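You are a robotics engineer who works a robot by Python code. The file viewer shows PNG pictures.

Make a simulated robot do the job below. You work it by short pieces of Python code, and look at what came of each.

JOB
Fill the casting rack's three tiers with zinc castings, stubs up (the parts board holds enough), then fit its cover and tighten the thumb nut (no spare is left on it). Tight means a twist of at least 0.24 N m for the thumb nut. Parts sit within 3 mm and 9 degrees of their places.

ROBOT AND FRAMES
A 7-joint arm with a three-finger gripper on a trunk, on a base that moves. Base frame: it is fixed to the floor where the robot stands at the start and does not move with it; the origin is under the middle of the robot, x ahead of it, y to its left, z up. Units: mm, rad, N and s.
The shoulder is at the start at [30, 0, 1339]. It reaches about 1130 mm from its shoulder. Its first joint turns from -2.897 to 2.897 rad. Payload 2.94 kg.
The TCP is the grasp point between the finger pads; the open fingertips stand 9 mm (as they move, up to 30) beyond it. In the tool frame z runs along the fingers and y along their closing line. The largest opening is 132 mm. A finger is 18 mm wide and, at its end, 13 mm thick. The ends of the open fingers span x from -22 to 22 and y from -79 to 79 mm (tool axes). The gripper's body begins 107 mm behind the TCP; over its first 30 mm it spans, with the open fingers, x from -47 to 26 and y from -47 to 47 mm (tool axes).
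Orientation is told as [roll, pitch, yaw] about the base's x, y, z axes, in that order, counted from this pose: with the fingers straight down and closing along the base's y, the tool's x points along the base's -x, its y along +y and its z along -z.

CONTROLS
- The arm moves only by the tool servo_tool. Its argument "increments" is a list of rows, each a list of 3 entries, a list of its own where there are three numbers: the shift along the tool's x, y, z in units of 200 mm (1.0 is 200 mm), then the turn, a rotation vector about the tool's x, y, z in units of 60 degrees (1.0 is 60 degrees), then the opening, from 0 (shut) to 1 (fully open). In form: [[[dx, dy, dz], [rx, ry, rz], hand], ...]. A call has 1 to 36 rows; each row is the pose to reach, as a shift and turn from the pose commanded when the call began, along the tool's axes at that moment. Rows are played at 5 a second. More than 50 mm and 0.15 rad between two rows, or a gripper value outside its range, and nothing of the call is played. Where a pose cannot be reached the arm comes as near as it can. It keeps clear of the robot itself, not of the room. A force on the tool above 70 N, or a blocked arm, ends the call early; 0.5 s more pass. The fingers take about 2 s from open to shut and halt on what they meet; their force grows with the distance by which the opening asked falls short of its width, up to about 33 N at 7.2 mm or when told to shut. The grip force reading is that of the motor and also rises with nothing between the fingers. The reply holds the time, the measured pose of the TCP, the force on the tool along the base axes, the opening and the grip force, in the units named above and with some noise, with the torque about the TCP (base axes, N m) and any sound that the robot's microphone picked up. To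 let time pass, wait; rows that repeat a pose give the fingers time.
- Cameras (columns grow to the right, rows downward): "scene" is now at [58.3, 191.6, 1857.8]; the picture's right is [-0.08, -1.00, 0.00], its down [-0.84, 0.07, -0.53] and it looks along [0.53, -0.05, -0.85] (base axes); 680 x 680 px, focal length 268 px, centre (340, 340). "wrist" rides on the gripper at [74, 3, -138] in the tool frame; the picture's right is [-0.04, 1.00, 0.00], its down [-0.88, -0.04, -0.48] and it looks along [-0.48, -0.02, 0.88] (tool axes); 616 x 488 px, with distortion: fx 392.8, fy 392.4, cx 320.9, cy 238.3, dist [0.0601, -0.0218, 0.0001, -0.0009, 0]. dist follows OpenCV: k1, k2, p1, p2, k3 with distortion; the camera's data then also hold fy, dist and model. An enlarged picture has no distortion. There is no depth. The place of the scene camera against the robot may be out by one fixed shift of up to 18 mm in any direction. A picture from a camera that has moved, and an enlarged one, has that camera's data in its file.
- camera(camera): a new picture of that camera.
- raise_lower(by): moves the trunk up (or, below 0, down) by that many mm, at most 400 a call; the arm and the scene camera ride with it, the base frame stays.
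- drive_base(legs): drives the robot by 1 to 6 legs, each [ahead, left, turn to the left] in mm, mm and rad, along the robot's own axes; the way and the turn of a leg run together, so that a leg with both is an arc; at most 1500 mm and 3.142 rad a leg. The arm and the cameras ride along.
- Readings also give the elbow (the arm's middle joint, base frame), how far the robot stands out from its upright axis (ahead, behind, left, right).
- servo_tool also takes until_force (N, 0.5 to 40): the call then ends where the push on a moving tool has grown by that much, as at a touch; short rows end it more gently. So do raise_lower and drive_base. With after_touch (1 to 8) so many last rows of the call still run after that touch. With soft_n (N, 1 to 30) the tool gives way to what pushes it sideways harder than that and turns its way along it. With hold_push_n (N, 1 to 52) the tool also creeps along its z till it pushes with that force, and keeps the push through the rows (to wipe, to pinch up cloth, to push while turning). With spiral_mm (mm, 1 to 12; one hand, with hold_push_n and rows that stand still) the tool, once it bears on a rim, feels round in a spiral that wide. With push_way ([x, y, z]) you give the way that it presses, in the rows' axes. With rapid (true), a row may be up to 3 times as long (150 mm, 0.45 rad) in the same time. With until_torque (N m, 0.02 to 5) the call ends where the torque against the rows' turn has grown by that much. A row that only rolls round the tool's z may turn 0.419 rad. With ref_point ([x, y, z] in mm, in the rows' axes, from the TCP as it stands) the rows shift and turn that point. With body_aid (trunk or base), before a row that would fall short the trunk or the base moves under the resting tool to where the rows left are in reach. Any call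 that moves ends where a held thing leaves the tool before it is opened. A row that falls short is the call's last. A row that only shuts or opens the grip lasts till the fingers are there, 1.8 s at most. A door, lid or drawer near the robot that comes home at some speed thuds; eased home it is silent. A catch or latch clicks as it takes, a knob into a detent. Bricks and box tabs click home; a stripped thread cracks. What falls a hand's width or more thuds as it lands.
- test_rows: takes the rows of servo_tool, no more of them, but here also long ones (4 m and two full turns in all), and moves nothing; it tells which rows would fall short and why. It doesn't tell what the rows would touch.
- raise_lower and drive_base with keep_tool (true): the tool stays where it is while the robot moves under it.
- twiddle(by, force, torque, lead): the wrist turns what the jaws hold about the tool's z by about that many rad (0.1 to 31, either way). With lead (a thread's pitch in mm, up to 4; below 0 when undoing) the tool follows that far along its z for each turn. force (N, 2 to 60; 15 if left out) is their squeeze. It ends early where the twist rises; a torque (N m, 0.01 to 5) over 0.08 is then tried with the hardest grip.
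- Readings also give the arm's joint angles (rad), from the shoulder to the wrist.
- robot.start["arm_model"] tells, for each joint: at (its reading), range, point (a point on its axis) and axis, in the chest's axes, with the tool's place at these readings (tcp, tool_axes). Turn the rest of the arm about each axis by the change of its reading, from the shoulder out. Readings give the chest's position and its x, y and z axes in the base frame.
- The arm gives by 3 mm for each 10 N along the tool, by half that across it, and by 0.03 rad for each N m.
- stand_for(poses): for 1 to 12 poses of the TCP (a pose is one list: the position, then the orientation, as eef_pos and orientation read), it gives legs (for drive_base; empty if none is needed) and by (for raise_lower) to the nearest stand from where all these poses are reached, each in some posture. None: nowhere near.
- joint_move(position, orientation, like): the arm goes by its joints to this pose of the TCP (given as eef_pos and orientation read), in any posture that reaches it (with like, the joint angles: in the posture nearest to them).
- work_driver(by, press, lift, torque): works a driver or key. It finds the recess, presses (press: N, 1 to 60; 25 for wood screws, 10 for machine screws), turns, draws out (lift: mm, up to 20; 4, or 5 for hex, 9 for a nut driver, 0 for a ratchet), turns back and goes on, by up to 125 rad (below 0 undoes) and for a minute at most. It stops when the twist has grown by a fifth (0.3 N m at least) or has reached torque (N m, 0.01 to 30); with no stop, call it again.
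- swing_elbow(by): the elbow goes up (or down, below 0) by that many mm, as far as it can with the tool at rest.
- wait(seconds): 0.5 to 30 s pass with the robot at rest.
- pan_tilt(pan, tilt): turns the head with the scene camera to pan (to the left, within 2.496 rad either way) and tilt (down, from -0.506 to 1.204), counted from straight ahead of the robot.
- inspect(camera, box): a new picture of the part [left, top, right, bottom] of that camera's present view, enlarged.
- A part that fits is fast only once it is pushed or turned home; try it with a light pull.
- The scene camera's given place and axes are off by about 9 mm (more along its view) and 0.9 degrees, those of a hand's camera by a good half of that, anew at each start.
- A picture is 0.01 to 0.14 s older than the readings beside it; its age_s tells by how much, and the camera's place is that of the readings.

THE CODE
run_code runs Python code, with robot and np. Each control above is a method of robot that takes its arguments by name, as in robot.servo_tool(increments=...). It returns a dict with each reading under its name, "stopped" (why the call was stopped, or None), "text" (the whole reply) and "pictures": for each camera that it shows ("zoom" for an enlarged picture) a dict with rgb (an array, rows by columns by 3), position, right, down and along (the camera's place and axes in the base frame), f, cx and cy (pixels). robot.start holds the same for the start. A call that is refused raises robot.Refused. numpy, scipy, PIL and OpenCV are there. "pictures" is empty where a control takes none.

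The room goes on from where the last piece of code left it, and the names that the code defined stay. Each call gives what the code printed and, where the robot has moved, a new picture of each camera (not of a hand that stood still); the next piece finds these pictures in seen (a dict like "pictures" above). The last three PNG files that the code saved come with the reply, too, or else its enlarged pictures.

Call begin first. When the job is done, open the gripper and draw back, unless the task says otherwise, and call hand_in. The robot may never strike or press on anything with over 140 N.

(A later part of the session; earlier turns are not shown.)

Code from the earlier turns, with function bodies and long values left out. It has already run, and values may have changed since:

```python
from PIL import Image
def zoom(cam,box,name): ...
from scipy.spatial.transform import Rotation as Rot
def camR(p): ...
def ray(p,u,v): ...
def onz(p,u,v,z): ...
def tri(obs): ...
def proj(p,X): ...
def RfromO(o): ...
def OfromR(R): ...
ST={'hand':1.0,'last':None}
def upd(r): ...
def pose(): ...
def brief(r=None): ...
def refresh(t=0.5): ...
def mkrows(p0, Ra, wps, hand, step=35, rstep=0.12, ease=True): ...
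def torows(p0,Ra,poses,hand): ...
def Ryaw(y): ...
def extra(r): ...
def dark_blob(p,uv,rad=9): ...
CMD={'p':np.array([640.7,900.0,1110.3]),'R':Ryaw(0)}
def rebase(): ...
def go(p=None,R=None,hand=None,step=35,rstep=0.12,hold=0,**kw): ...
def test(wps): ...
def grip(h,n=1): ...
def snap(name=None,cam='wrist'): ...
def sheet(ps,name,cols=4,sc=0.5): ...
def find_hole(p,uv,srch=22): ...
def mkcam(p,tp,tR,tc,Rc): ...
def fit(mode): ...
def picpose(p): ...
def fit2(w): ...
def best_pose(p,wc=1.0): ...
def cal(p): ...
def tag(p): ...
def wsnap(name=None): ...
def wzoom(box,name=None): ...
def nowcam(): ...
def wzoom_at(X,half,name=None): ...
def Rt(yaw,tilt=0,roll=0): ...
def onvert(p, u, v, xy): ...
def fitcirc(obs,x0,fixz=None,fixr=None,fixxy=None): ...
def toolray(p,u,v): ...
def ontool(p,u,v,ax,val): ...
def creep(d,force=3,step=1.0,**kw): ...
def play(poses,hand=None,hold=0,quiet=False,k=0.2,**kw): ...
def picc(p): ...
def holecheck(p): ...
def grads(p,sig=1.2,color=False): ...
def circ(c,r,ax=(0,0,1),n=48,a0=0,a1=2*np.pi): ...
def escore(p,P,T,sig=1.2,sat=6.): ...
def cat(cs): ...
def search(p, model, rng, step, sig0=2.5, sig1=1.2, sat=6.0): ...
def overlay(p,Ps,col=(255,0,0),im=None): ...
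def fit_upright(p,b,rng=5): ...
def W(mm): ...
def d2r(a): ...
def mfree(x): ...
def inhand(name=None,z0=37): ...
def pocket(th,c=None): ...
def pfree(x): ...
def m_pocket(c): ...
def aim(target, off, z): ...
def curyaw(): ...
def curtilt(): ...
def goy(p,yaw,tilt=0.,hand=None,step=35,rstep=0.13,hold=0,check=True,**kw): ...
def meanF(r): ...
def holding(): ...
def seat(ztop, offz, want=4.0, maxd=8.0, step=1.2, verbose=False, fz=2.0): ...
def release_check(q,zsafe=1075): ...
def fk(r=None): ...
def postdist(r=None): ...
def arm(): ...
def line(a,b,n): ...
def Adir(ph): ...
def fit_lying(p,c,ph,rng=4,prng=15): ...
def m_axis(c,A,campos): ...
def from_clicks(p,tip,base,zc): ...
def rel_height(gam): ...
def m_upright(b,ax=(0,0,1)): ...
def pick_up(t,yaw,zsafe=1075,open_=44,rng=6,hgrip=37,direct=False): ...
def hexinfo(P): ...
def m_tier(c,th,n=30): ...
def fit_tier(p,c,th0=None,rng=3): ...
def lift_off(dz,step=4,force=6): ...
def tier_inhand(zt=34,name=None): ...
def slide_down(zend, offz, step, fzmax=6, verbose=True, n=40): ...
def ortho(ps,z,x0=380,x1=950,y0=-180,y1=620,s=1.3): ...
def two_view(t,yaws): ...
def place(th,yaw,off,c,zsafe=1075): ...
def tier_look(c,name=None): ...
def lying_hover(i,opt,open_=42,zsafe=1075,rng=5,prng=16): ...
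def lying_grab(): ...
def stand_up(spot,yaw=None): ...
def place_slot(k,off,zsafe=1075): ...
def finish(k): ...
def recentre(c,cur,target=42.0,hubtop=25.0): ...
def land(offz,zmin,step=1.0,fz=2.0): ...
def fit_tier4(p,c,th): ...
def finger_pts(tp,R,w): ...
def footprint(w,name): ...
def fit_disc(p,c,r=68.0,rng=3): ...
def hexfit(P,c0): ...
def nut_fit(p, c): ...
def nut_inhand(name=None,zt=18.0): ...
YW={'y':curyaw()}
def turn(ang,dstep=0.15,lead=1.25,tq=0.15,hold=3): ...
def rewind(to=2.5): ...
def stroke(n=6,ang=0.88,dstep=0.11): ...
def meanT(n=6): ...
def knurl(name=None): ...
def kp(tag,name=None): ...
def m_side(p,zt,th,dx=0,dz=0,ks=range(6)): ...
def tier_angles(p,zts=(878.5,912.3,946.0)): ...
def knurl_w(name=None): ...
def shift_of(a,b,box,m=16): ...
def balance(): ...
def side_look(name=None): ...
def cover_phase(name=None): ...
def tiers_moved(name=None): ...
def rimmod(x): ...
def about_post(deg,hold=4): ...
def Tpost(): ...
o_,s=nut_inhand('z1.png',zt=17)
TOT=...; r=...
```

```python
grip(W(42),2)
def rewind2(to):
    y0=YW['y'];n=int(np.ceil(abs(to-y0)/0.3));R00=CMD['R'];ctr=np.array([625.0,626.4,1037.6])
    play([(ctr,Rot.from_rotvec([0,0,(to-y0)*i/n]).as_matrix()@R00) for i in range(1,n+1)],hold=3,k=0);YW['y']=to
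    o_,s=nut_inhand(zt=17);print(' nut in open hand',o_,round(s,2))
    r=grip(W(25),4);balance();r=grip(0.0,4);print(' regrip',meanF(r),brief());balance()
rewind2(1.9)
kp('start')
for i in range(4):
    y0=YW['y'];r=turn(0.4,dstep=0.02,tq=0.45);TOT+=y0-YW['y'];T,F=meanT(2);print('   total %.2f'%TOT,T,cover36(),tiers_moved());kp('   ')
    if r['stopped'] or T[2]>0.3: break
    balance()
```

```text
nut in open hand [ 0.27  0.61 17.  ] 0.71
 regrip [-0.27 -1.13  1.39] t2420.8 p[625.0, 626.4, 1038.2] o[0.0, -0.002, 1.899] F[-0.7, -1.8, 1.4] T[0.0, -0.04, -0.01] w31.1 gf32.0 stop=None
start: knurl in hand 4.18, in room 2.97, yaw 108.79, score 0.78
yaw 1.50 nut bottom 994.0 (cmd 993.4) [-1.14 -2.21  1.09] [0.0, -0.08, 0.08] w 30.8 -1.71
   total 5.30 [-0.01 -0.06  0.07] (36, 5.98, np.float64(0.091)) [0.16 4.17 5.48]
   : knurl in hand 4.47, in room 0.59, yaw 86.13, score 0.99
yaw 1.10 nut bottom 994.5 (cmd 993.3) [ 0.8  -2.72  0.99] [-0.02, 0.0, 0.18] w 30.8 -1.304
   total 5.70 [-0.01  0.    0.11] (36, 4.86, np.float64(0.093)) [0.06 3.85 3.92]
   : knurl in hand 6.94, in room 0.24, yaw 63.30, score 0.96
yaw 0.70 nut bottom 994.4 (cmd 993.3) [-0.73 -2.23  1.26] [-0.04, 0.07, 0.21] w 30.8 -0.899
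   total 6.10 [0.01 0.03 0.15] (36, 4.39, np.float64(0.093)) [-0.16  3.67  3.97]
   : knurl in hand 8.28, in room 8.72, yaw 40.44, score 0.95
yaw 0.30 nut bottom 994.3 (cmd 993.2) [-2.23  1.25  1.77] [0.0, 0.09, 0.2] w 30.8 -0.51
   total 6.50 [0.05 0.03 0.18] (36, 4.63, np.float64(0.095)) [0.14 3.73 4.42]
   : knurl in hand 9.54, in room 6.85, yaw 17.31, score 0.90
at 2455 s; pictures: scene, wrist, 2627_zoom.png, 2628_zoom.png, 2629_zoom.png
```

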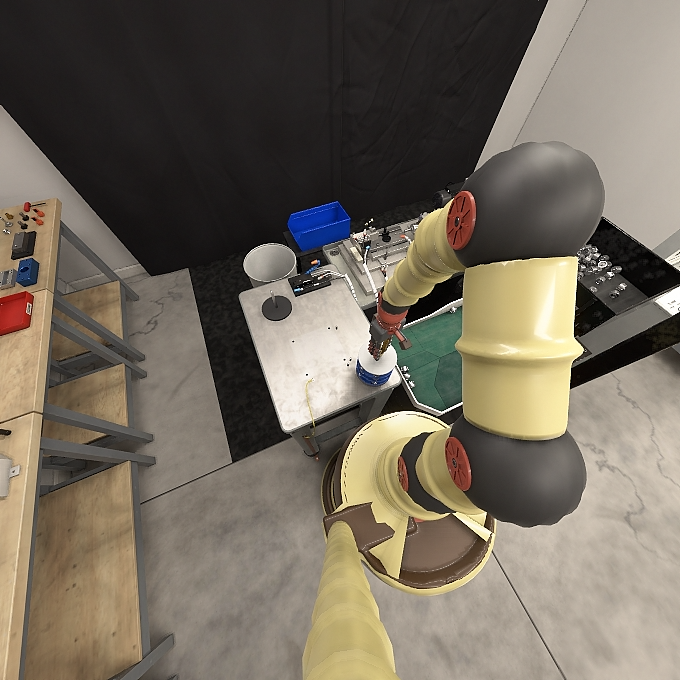

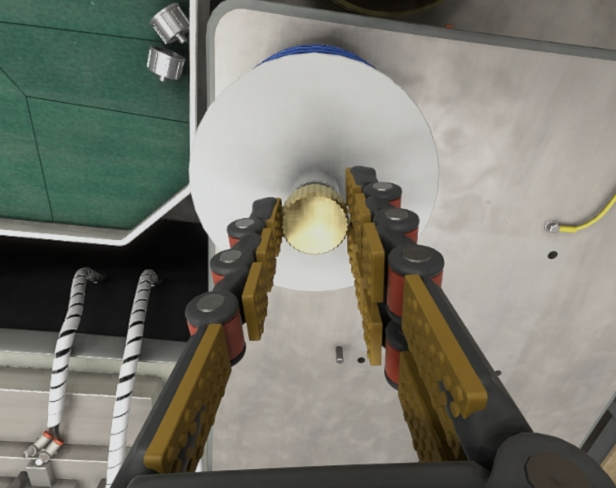

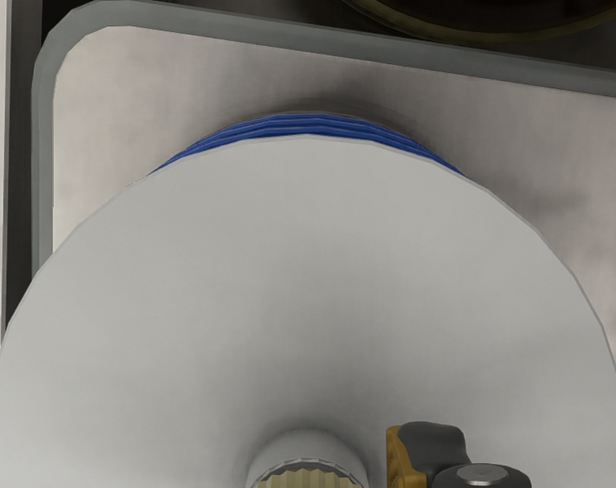

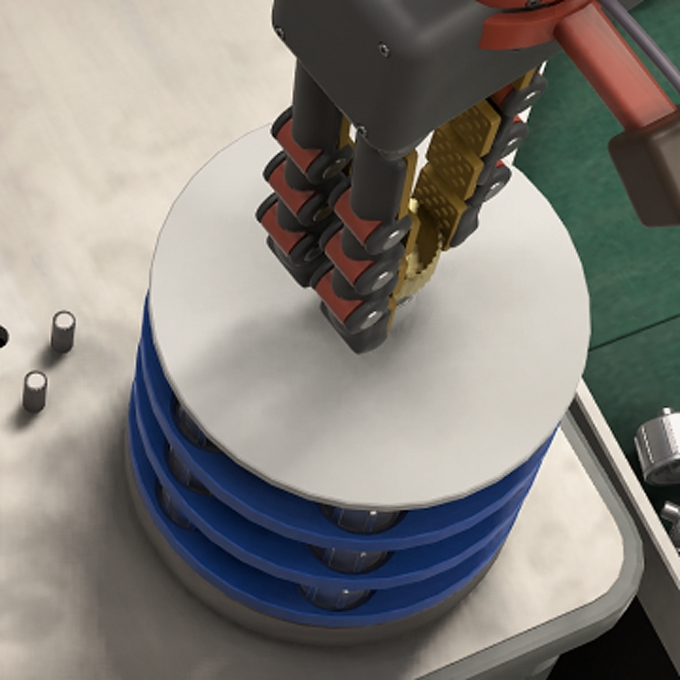

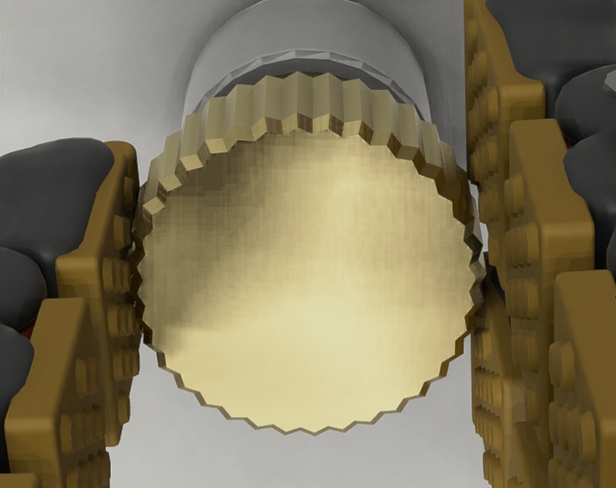

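```python
for i in range(4):
    y0=YW['y'];r=turn(0.2,dstep=0.008,tq=0.45);TOT+=y0-YW['y'];T,F=meanT(2);print('   total %.2f'%TOT,T,cover36(),tiers_moved());kp('   ')
    if r['stopped'] or T[2]>0.32: break
    if np.linalg.norm(F)>4: balance()
```

```text
yaw 0.10 nut bottom 994.3 (cmd 993.1) [-0.65 -1.65  1.  ] [0.03, -0.02, 0.22] w 30.8 -0.314
   total 6.70 [ 0.03 -0.03  0.15] (36, 4.43, np.float64(0.095)) [0.02 3.79 3.51]
   : knurl in hand 0.23, in room 6.43, yaw 6.20, score 0.81
yaw -0.10 nut bottom 993.9 (cmd 993.1) [-2.02 -2.1   4.32] [-0.01, 0.0, 0.19] w 30.8 -0.117
   total 6.90 [0.03 0.01 0.21] (36, 4.65, np.float64(0.093)) [-0.45  3.76  3.57]
   : knurl in hand 0.84, in room 5.40, yaw -5.43, score 0.93
yaw -0.30 nut bottom 993.9 (cmd 994.2) [0.22 0.73 0.28] [0.02, -0.01, 0.26] w 30.8 0.082
   total 7.10 [ 0.02 -0.03  0.23] (36, 4.59, np.float64(0.09)) [-0.17  3.59  4.3 ]
   : knurl in hand 1.90, in room 5.02, yaw -16.88, score 1.00
yaw -0.50 nut bottom 993.8 (cmd 994.2) [ 0.94  0.79 -0.24] [0.04, 0.0, 0.26] w 30.8 0.274
   total 7.30 [ 0.03 -0.02  0.17] (36, 4.33, np.float64(0.094)) [-0.22  3.64  4.22]
   : knurl in hand 1.85, in room 3.70, yaw -28.15, score 0.99
at 2495 s; pictures: scene, wrist, 2656_zoom.png, 2657_zoom.png, 2658_zoom.png
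```

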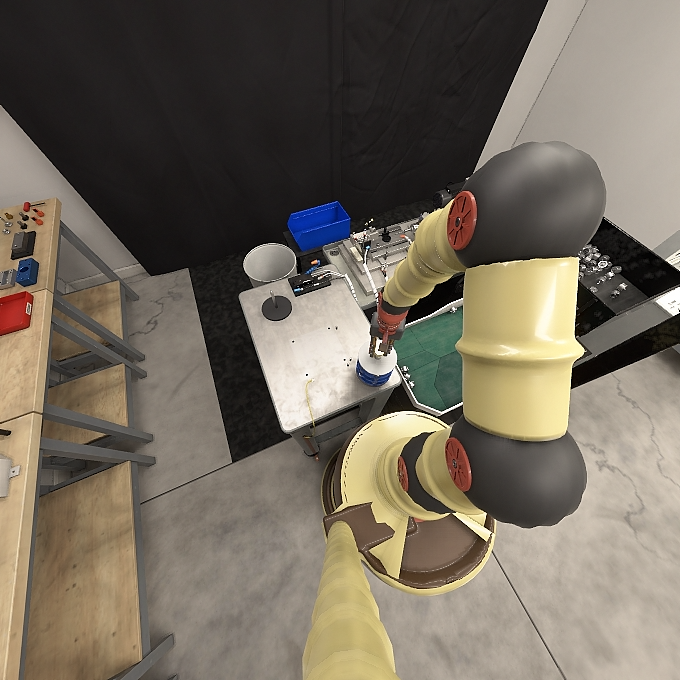

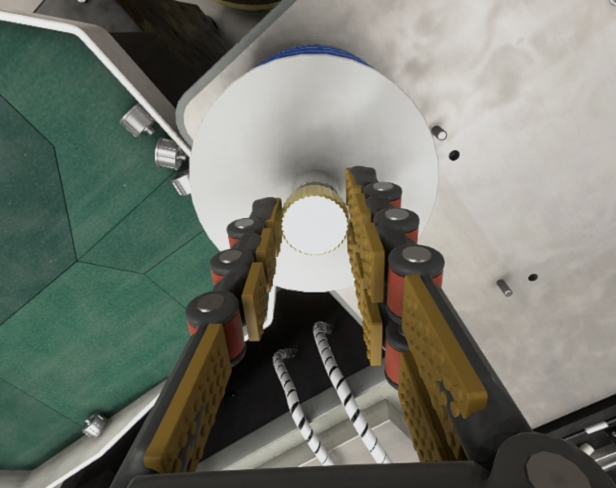

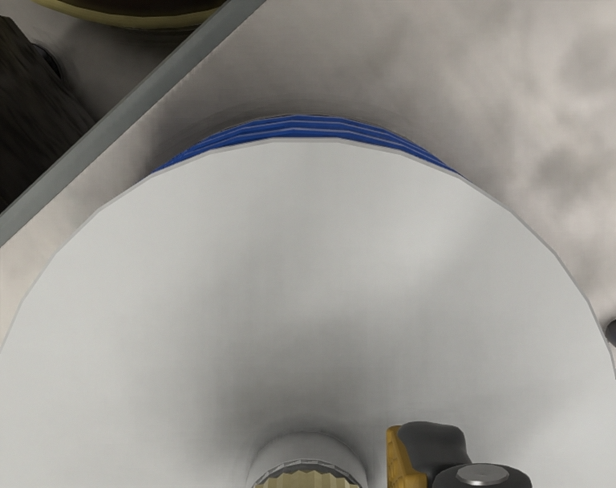

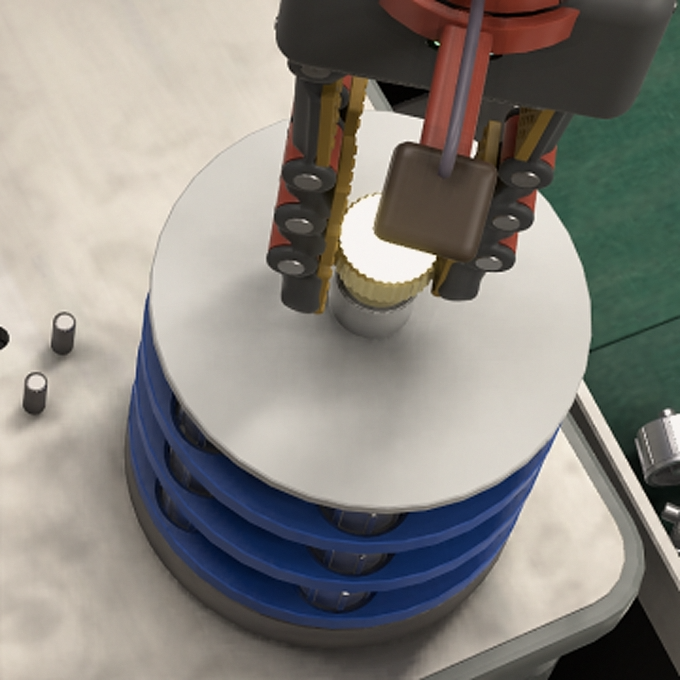

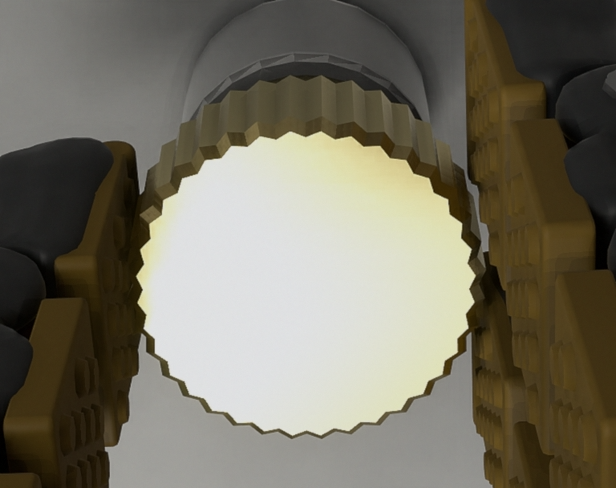

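```python
for i in range(14):
    y0=YW['y'];r=turn(0.05,dstep=0.0035,tq=0.5,hold=2);TOT+=y0-YW['y'];T,F=meanT(2);print('   total %.2f'%TOT,T,F);kp('   ')
    if r['stopped'] or T[2]>0.33: break
    if np.linalg.norm(F)>4.5: balance()
print(cover36(),tiers_moved())
```

```text
yaw -0.55 nut bottom 993.8 (cmd 994.2) [ 0.54  0.52 -0.09] [0.0, -0.04, 0.29] w 30.8 0.328
   total 7.35 [ 0.03 -0.03  0.2 ] [1.1  0.7  0.45]
   : knurl in hand 2.12, in room 0.81, yaw -31.31, score 0.96
yaw -0.60 nut bottom 993.8 (cmd 994.1) [ 0.59  1.04 -0.09] [0.03, -0.06, 0.33] w 31.1 0.377
   total 7.40 [ 0.05 -0.03  0.21] [1.1  0.65 0.1 ]
   : knurl in hand 2.04, in room 7.82, yaw -34.22, score 1.00
yaw -0.65 nut bottom 993.8 (cmd 994.1) [ 0.75  0.4  -0.03] [0.01, -0.06, 0.24] w 31.1 0.419
   total 7.45 [ 0.01 -0.03  0.22] [0.55 0.55 0.8 ]
   : knurl in hand 2.21, in room 5.56, yaw -36.65, score 0.96
yaw -0.70 nut bottom 993.8 (cmd 994.1) [ 0.3   0.34 -0.38] [0.03, -0.01, 0.28] w 31.1 0.469
   total 7.50 [ 0.04 -0.06  0.27] [ 1.1   1.15 -0.15]
   : knurl in hand 2.06, in room 2.48, yaw -39.58, score 1.00
yaw -0.75 nut bottom 993.8 (cmd 994.1) [0.7  0.62 0.01] [0.0, -0.03, 0.33] w 31.1 0.518
   total 7.55 [ 0.01 -0.01  0.26] [ 0.7   0.25 -0.3 ]
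   : knurl in hand 2.26, in room 9.74, yaw -42.52, score 0.97
yaw -0.80 nut bottom 993.8 (cmd 994.1) [ 0.49  0.7  -0.36] [0.04, -0.03, 0.26] w 31.1 0.565
   total 7.60 [-0.01 -0.01  0.25] [1.25 1.15 0.  ]
   : knurl in hand 2.30, in room 7.04, yaw -45.26, score 0.97
yaw -0.85 nut bottom 993.8 (cmd 994.1) [ 0.81  0.93 -0.12] [-0.01, -0.04, 0.34] w 31.1 0.618
   total 7.65 [-0.01 -0.04  0.27] [0.5  1.25 0.2 ]
   : knurl in hand 1.94, in room 3.69, yaw -48.25, score 0.99
yaw -0.90 nut bottom 993.8 (cmd 994.1) [0.51 0.57 0.07] [0.02, -0.03, 0.37] w 31.1 0.668
   total 7.70 [ 0.01 -0.05  0.28] [ 0.75  1.05 -0.4 ]
   : knurl in hand 2.41, in room 1.37, yaw -51.04, score 0.98
yaw -0.95 nut bottom 993.8 (cmd 994.1) [0.42 0.5  0.08] [0.02, -0.07, 0.38] w 31.1 0.714
   total 7.75 [ 0.   -0.04  0.29] [0.5  0.75 0.3 ]
   : knurl in hand 2.97, in room 9.09, yaw -53.88, score 1.00
yaw -1.00 nut bottom 993.7 (cmd 994.1) [0.77 1.45 0.11] [0.05, 0.0, 0.41] w 31.1 0.777
   total 7.80 [ 0.04 -0.04  0.28] [0.9 0.4 0.1]
   : knurl in hand 2.37, in room 5.56, yaw -56.81, score 0.96
yaw -1.05 nut bottom 993.7 (cmd 994.1) [1.64 3.15 0.41] [0.02, -0.03, 0.38] w 31.1 0.819
   total 7.85 [ 0.04 -0.04  0.12] [2.35 3.05 0.  ]
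   : knurl in hand 3.27, in room 3.41, yaw -59.87, score 1.00
yaw -1.10 nut bottom 994.2 (cmd 994.0) [ 0.8   0.34 -0.5 ] [0.02, -0.02, 0.24] w 30.7 0.874
   total 7.90 [ 0.   -0.01  0.28] [0.6 0.6 0.9]
   : knurl in hand 6.09, in room 3.49, yaw -62.60, score 0.96
yaw -1.15 nut bottom 994.2 (cmd 994.0) [ 2.3  -2.05 -0.2 ] [-0.06, -0.05, 0.3] w 30.7 0.946
   total 7.95 [-0.07 -0.04  0.25] [ 2.85 -1.85  0.  ]
   : knurl in hand 7.72, in room 2.24, yaw -65.49, score 0.94
yaw -1.20 nut bottom 994.3 (cmd 994.0) [-0.5  -1.75  0.04] [-0.01, -0.06, 0.34] w 30.7 0.99
   total 8.00 [-0.01 -0.03  0.29] [-1.6  -1.65 -0.3 ]
   : knurl in hand 9.37, in room 1.05, yaw -68.32, score 0.98
(36, 4.16, np.float64(0.091)) [-0.48  3.7   3.97]
at 2558 s; pictures: scene, wrist, 2715_zoom.png, 2716_zoom.png, 2717_zoom.png
```

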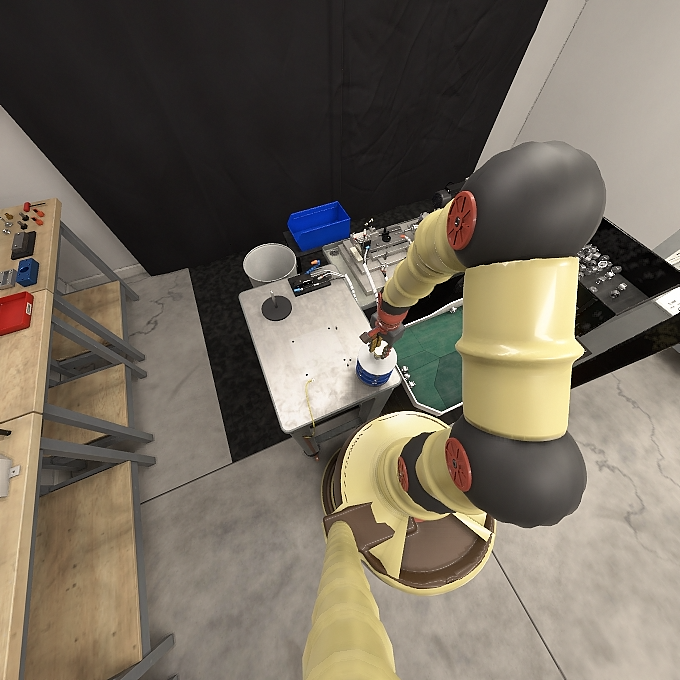

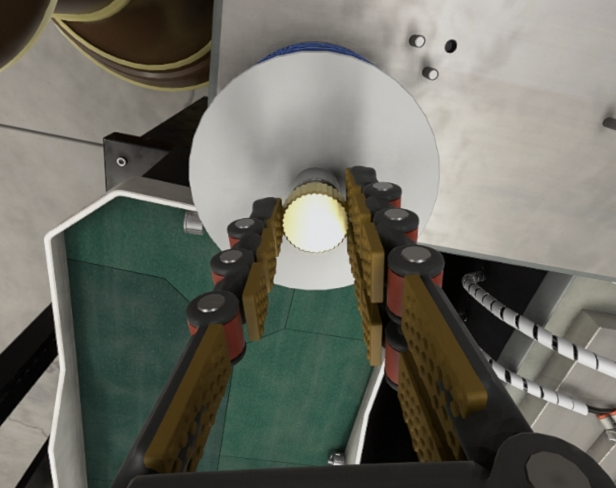

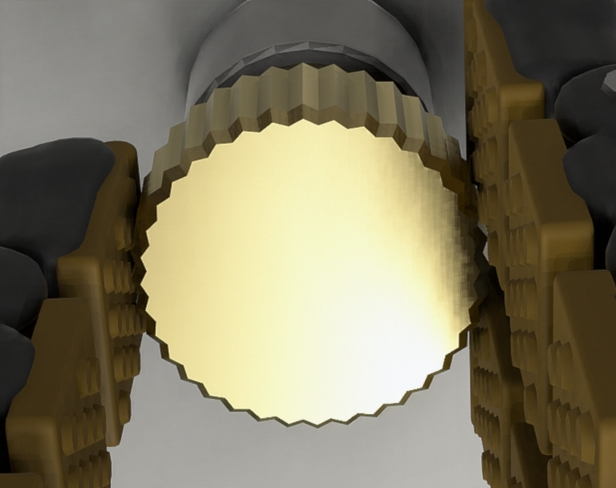

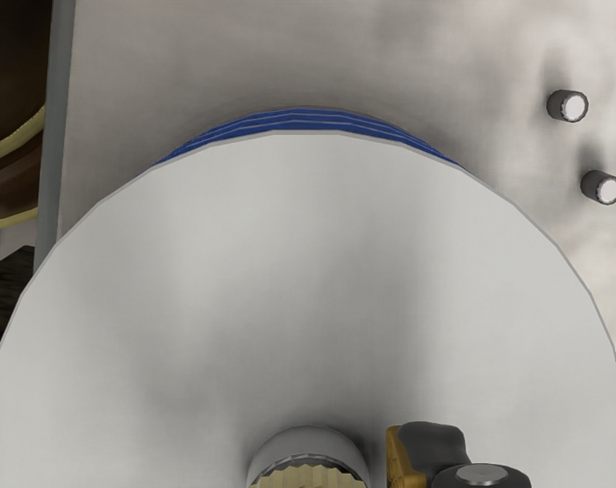

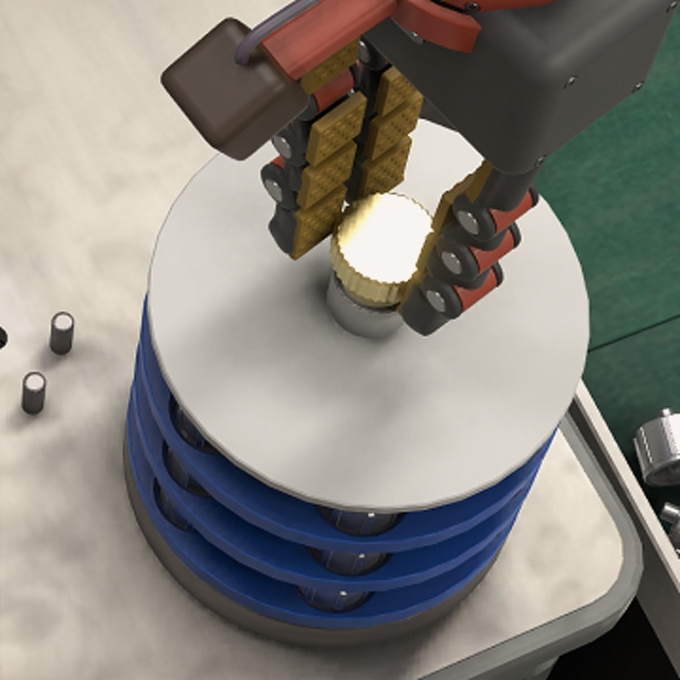

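```python
k0=kp('before release')
grip(W(42),3);k1=kp('open')
rewind2(0.6)
kp('regripped')
for i in range(6):
    y0=YW['y'];r=turn(0.03,dstep=0.003,tq=0.55,hold=2);TOT+=y0-YW['y'];T,F=meanT(2);print('   total %.2f'%TOT,T,F);kp('   ')
    if r['stopped'] or T[2]>0.42: break
    if np.linalg.norm(F)>4.5: balance()
```

```text
before release: knurl in hand 9.34, in room 1.02, yaw -68.32, score 0.97
open: knurl in hand 9.86, in room 1.10, yaw -68.75, score 0.96
 nut in open hand [-0.24 -1.47 17.  ] 0.81
 regrip [-0.73 -2.03  0.15] t2565.9 p[625.8, 626.0, 1036.4] o[-0.004, 0.001, 0.603] F[-0.8, -2.7, -0.2] T[-0.02, -0.02, 0.05] w30.7 gf32.2 stop=None
regripped: knurl in hand 6.86, in room 1.42, yaw 34.56, score 0.93
yaw 0.57 nut bottom 992.3 (cmd 993.5) [-0.74 -2.34  0.28] [-0.05, -0.01, 0.23] w 30.7 -0.777
   total 8.03 [-0.04 -0.03  0.24] [-1.   -2.65 -0.75]
   : knurl in hand 8.06, in room 1.31, yaw 33.25, score 0.93
yaw 0.54 nut bottom 992.3 (cmd 993.5) [-1.15 -1.91  0.03] [-0.06, 0.0, 0.34] w 30.7 -0.742
   total 8.06 [-0.04  0.    0.27] [-1.   -2.    0.35]
   : knurl in hand 9.21, in room 0.56, yaw 31.35, score 0.92
yaw 0.51 nut bottom 992.3 (cmd 993.5) [-0.67 -2.49  0.14] [-0.03, 0.01, 0.28] w 30.7 -0.719
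   total 8.09 [-0.03 -0.01  0.28] [-1.   -1.45 -1.25]
   : knurl in hand 9.29, in room 9.20, yaw 29.91, score 0.90
yaw 0.48 nut bottom 992.4 (cmd 993.5) [-1.09 -2.02  0.01] [-0.08, 0.04, 0.3] w 30.7 -0.688
   total 8.12 [-0.    0.03  0.28] [-0.95 -2.1   0.05]
   : knurl in hand 9.66, in room 7.86, yaw 28.20, score 0.87
yaw 0.45 nut bottom 994.5 (cmd 993.5) [-1.11 -1.86  0.05] [0.01, 0.0, 0.34] w 30.7 -0.66
   total 8.15 [-0.01  0.03  0.29] [-0.8  -2.1  -0.45]
   : knurl in hand 0.61, in room 6.91, yaw 26.30, score 0.92
yaw 0.42 nut bottom 994.5 (cmd 993.5) [-1.16 -2.07  0.02] [0.0, 0.02, 0.32] w 30.7 -0.628
   total 8.18 [-0.01  0.04  0.33] [-0.95 -2.2  -0.1 ]
   : knurl in hand 0.70, in room 5.33, yaw 24.63, score 0.90
at 2588 s; pictures: scene, wrist, 2745_zoom.png, 2749_zoom.png, 2753_zoom.png
```

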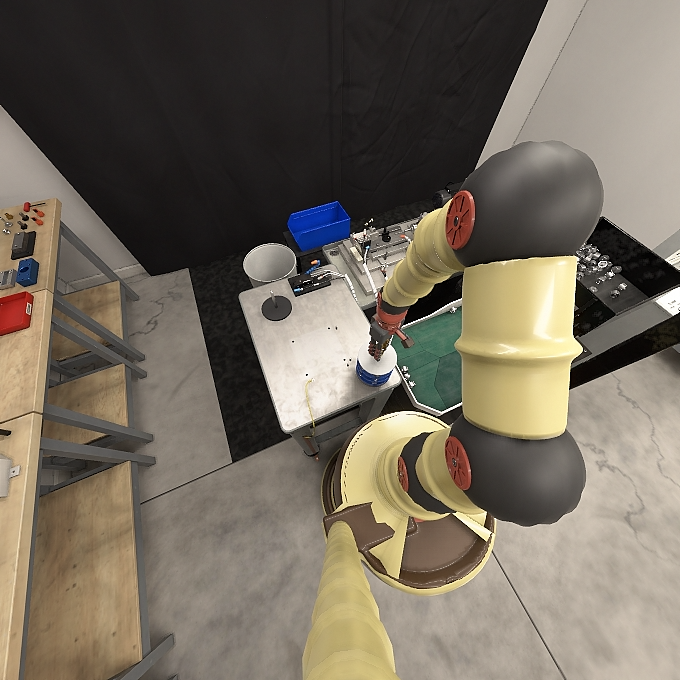

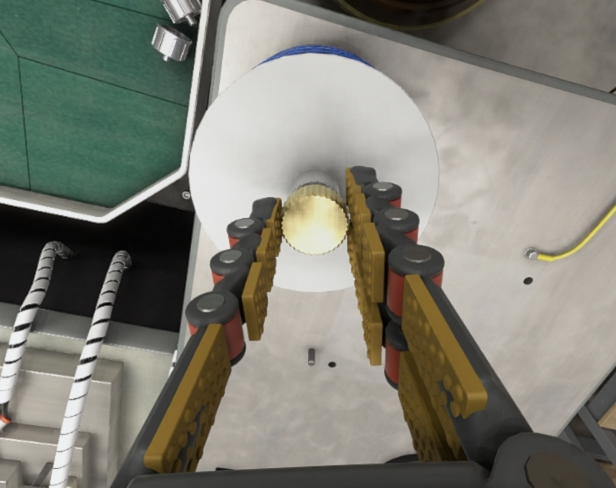

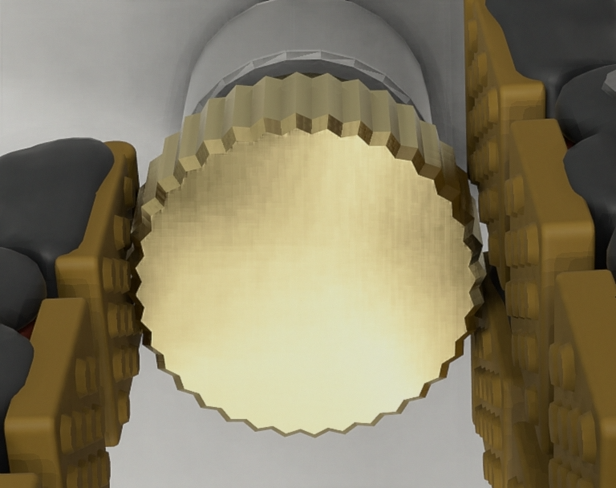

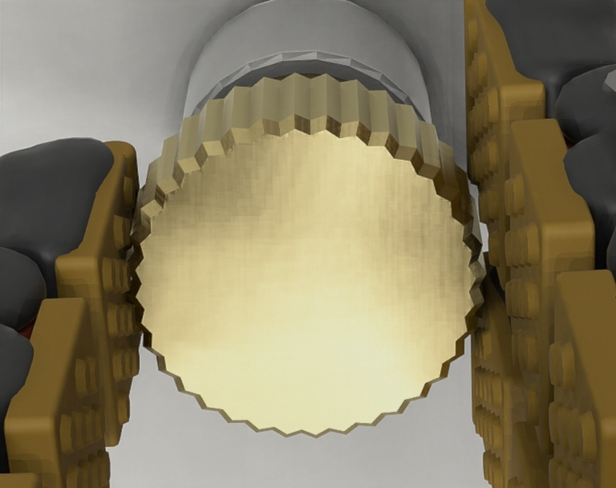

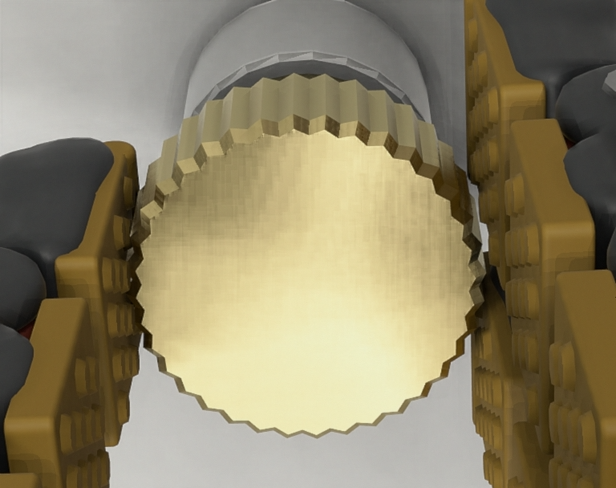

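```python
def creep_tight(n,ang=0.03,lim=0.42):
    global TOT
    for i in range(n):
        y0=YW['y'];r=turn(ang,dstep=0.003,tq=0.55,hold=2);TOT+=y0-YW['y'];T,F=meanT(3);print('   total %.2f'%TOT,T,F);kp('   ')
        if r['stopped'] or T[2]>lim: return True
        if np.linalg.norm(F)>4.5: balance()
    return False
print(creep_tight(8))
```

```text
yaw 0.39 nut bottom 994.5 (cmd 993.5) [-1.24 -2.33 -0.01] [0.01, 0.02, 0.39] w 30.7 -0.599
   total 8.21 [-0.02 -0.01  0.3 ] [-0.97 -2.2   0.13]
   : knurl in hand 0.80, in room 3.73, yaw 22.93, score 0.90
yaw 0.36 nut bottom 994.5 (cmd 993.5) [-1.22 -2.45 -0.24] [0.02, -0.05, 0.36] w 30.7 -0.576
   total 8.24 [ 0.02 -0.03  0.3 ] [-1.23 -2.13 -0.13]
   : knurl in hand 0.91, in room 2.28, yaw 21.36, score 0.87
yaw 0.33 nut bottom 994.5 (cmd 993.4) [-1.2  -1.91 -0.14] [-0.02, 0.02, 0.54] w 30.7 -0.546
   total 8.27 [0.   0.02 0.46] [-0.57 -2.1  -0.03]
   : knurl in hand 1.79, in room 1.57, yaw 19.77, score 0.91
True
at 2601 s; pictures: scene, wrist, 2759_zoom.png, 2764_zoom.png, 2769_zoom.png
```

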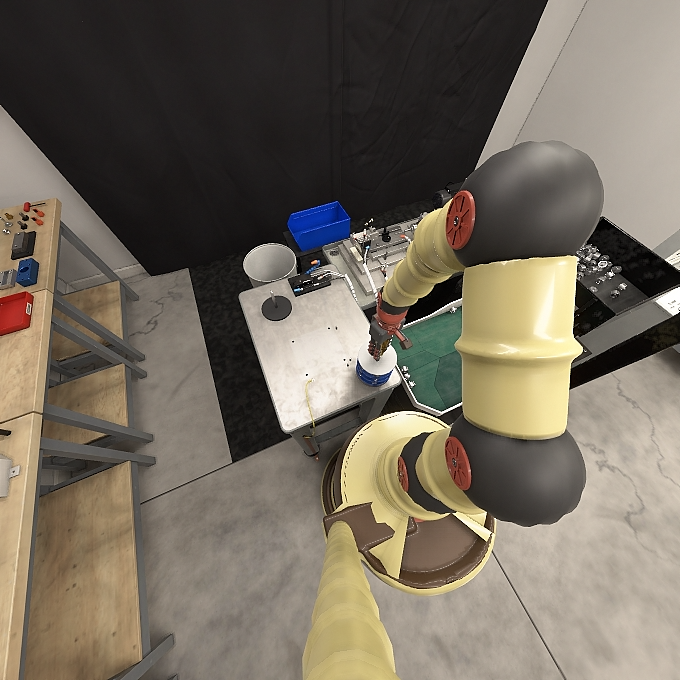

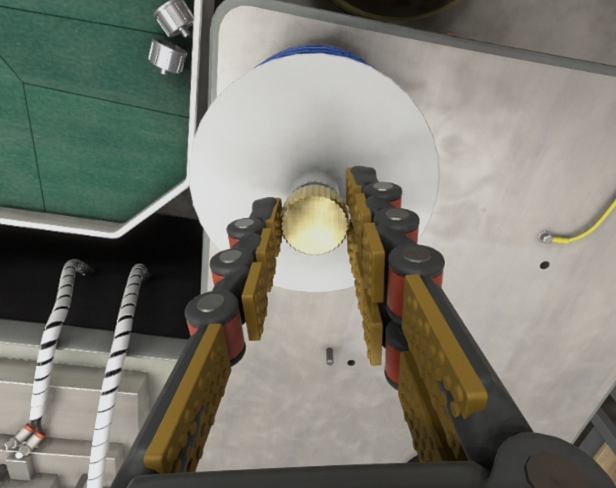

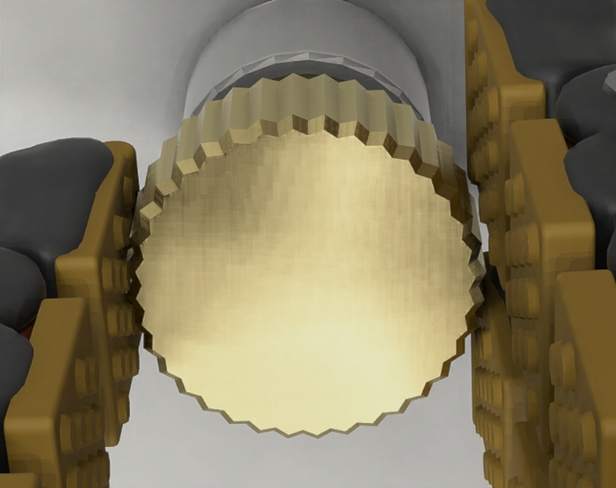

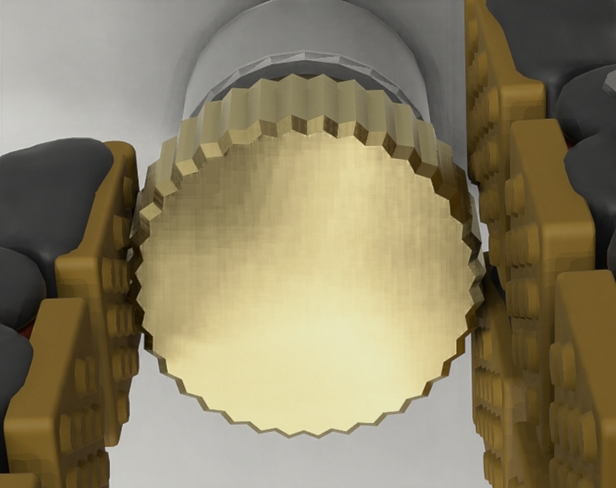

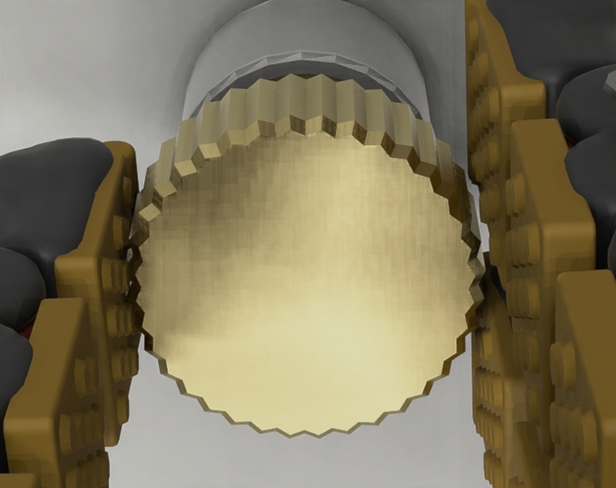

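```python
T,F=meanT(4);print('standing',T,F,extra(ST['last']));kp('loaded')
r=grip(W(46),4);print(brief(),extra(r));kp('open')
refresh(3.0);kp('open, 3 s later')
r=creep([0,0,24],force=4,step=3);print(brief());assert not r['stopped']
goy([625.2,626,1100],curyaw(),0.0,hold=1)
print(cover36(),tiers_moved('z2.png'))
```

```text
standing [0.02 0.02 0.38] [-0.75 -2.05  0.15] ['mean force: [-0.61, -1.83, -0.22]']
loaded: knurl in hand 1.80, in room 1.52, yaw 19.72, score 0.90
t2604.0 p[624.4, 627.7, 1038.0] o[-0.001, 0.0, 0.329] F[0.2, -0.3, -0.8] T[0.04, 0.03, 0.0] w46.2 gf0.2 stop=None ['mean force: [-0.2, -0.28, -0.43]']
open: knurl in hand 2.99, in room 1.88, yaw 18.88, score 0.90
open, 3 s later: knurl in hand 3.05, in room 1.94, yaw 18.89, score 0.89
t2609.0 p[624.8, 627.2, 1062.0] o[-0.001, 0.0, 0.329] F[0.0, -0.3, 0.3] T[0.0, 0.01, 0.01] w46.2 gf0.0 stop=None
(36, 4.22, np.float64(0.101)) [-0.7   3.82  3.84]
at 2610 s; pictures: scene, wrist, z2.png
```

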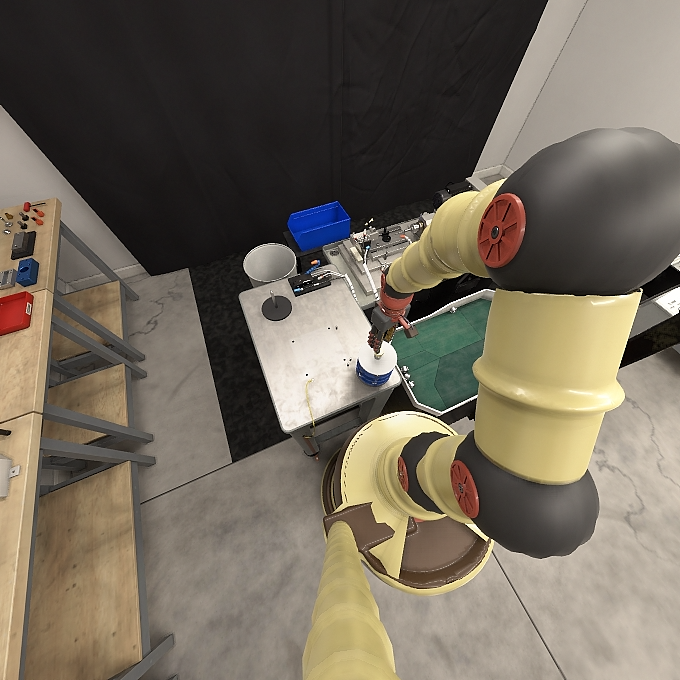

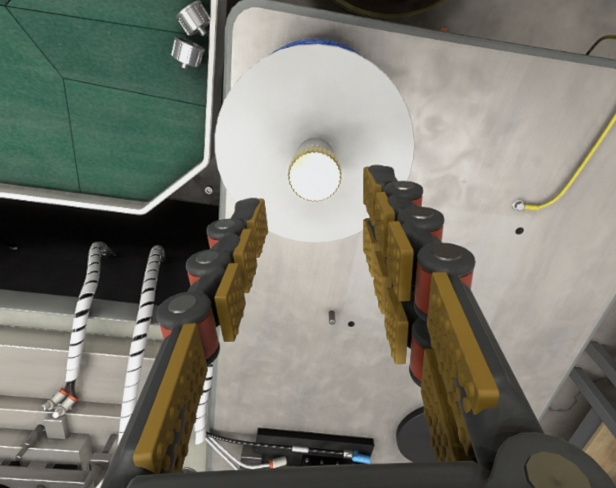

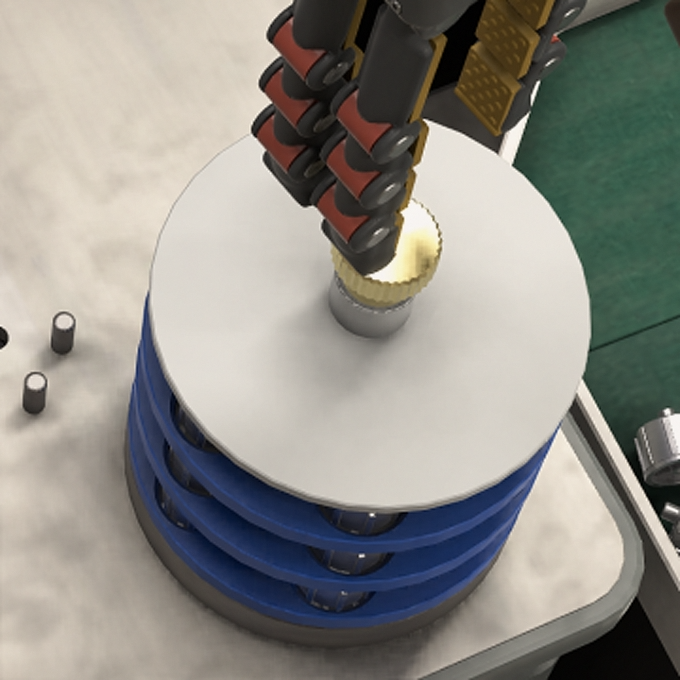

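```python
a,zz,zn=side_look('z1.png')
Image.fromarray(zz['rgb']).save('z2.png');Image.fromarray(zn['rgb']).save('z3.png')
print(brief())
```

```text
tier turn, shift, score: [(-0.46, -0.96, 0.37), (-0.1, -0.5, 0.84), (-0.66, -0.97, 0.76)]
t2620.8 p[680.8, 799.9, 1101.5] o[0.002, 0.001, -1.301] F[-0.4, 0.4, -0.1] T[0.03, 0.0, 0.03] w120.5 gf0.1 stop=None
at 2621 s; pictures: scene, wrist, z1.png, z2.png, z3.png
```

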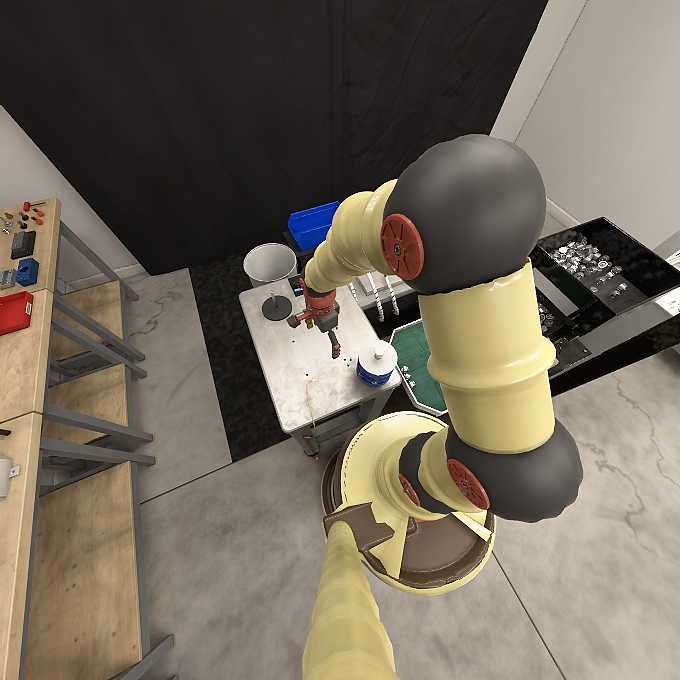

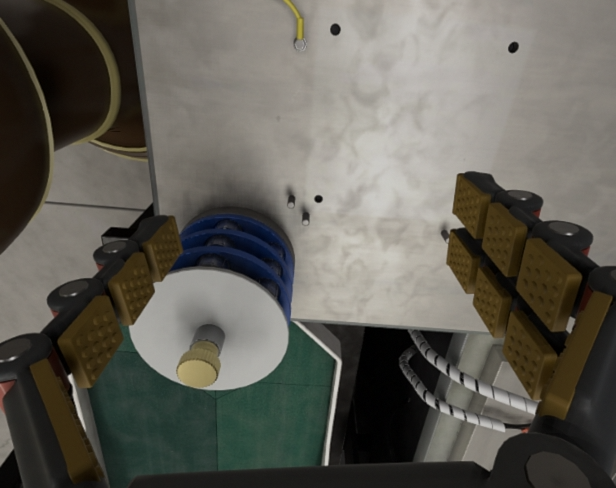

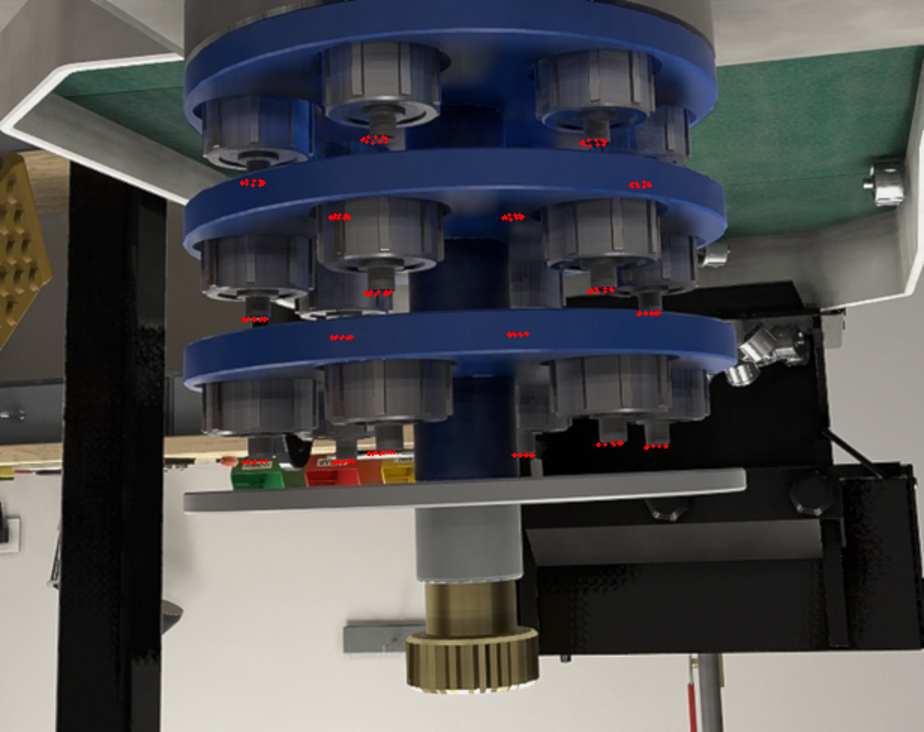

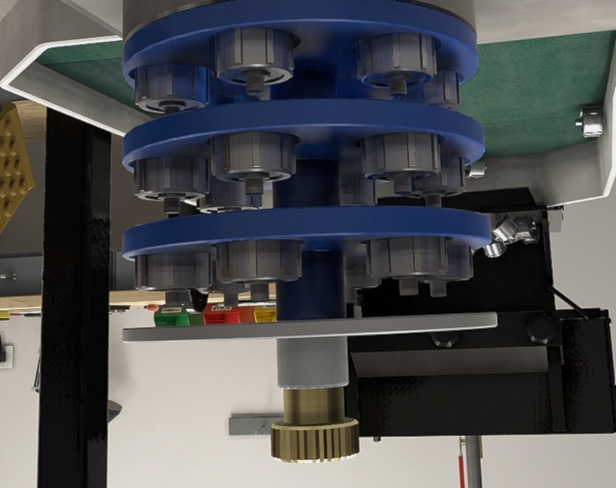

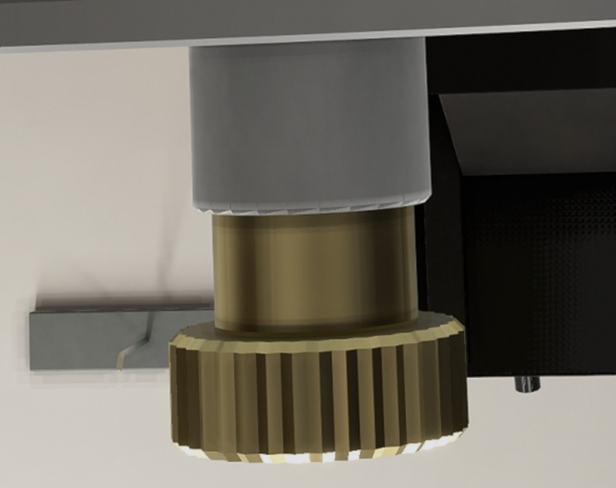

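```python
goy([660,830,1160],-1.1,0.0,hand=1.0,hold=4)
r=refresh(3.0);print(brief(),extra(r))
print(tiers_moved('z1.png'))
z=robot.inspect(camera='scene',box=[220,220,500,500])['pictures']['zoom'];Image.fromarray(z['rgb']).save('z2.png')
```

```text
t2625.7 p[659.3, 830.4, 1159.5] o[-0.003, 0.0, -1.105] F[0.4, -0.1, 0.5] T[-0.02, 0.03, 0.0] w131.9 gf0.0 stop=None ['mean force: [0.06, 0.03, 0.01]']
[-0.45  4.01  3.9 ]
at 2626 s; pictures: scene, wrist, z1.png, z2.png
```

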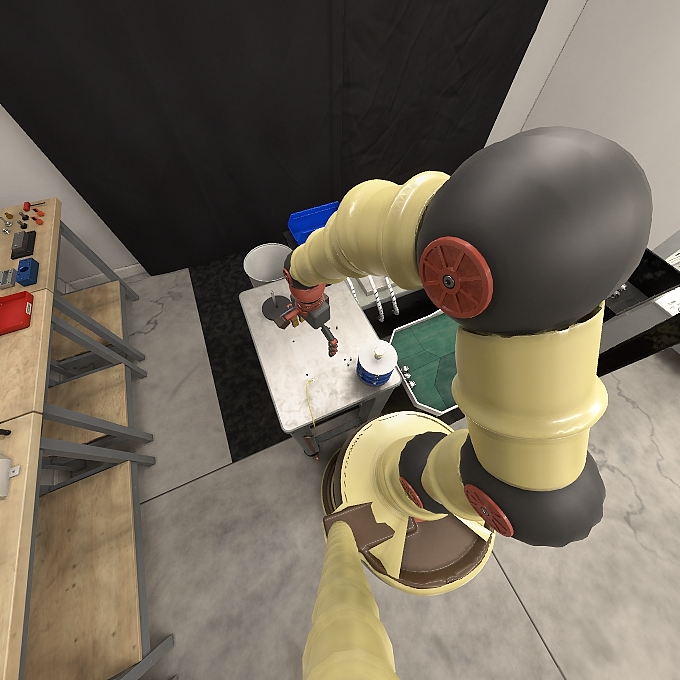

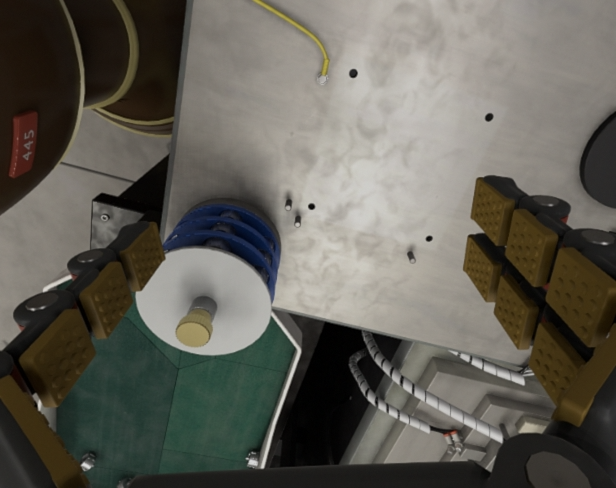

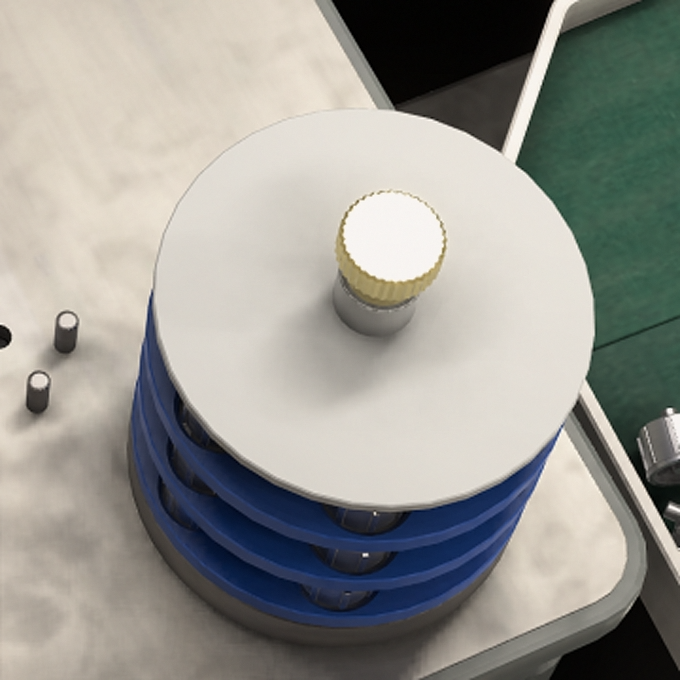

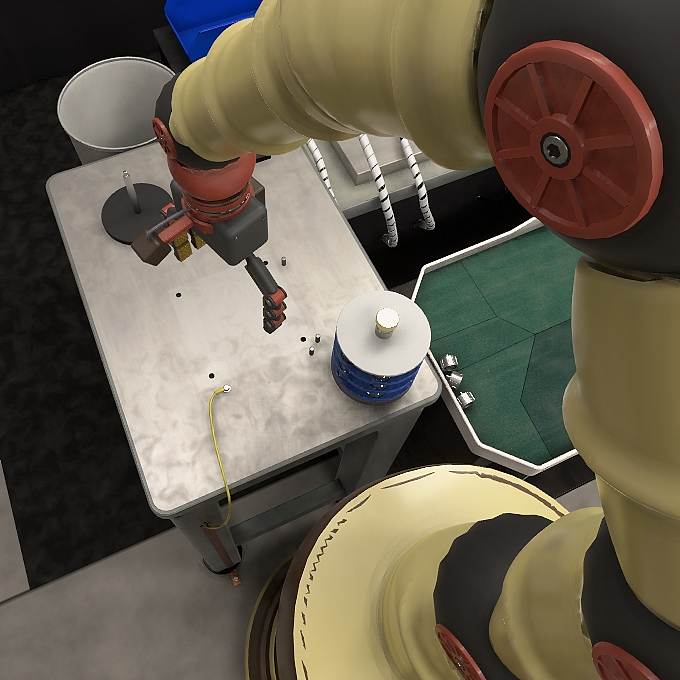

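Request:
hand_in()

```text
Handed in.
```

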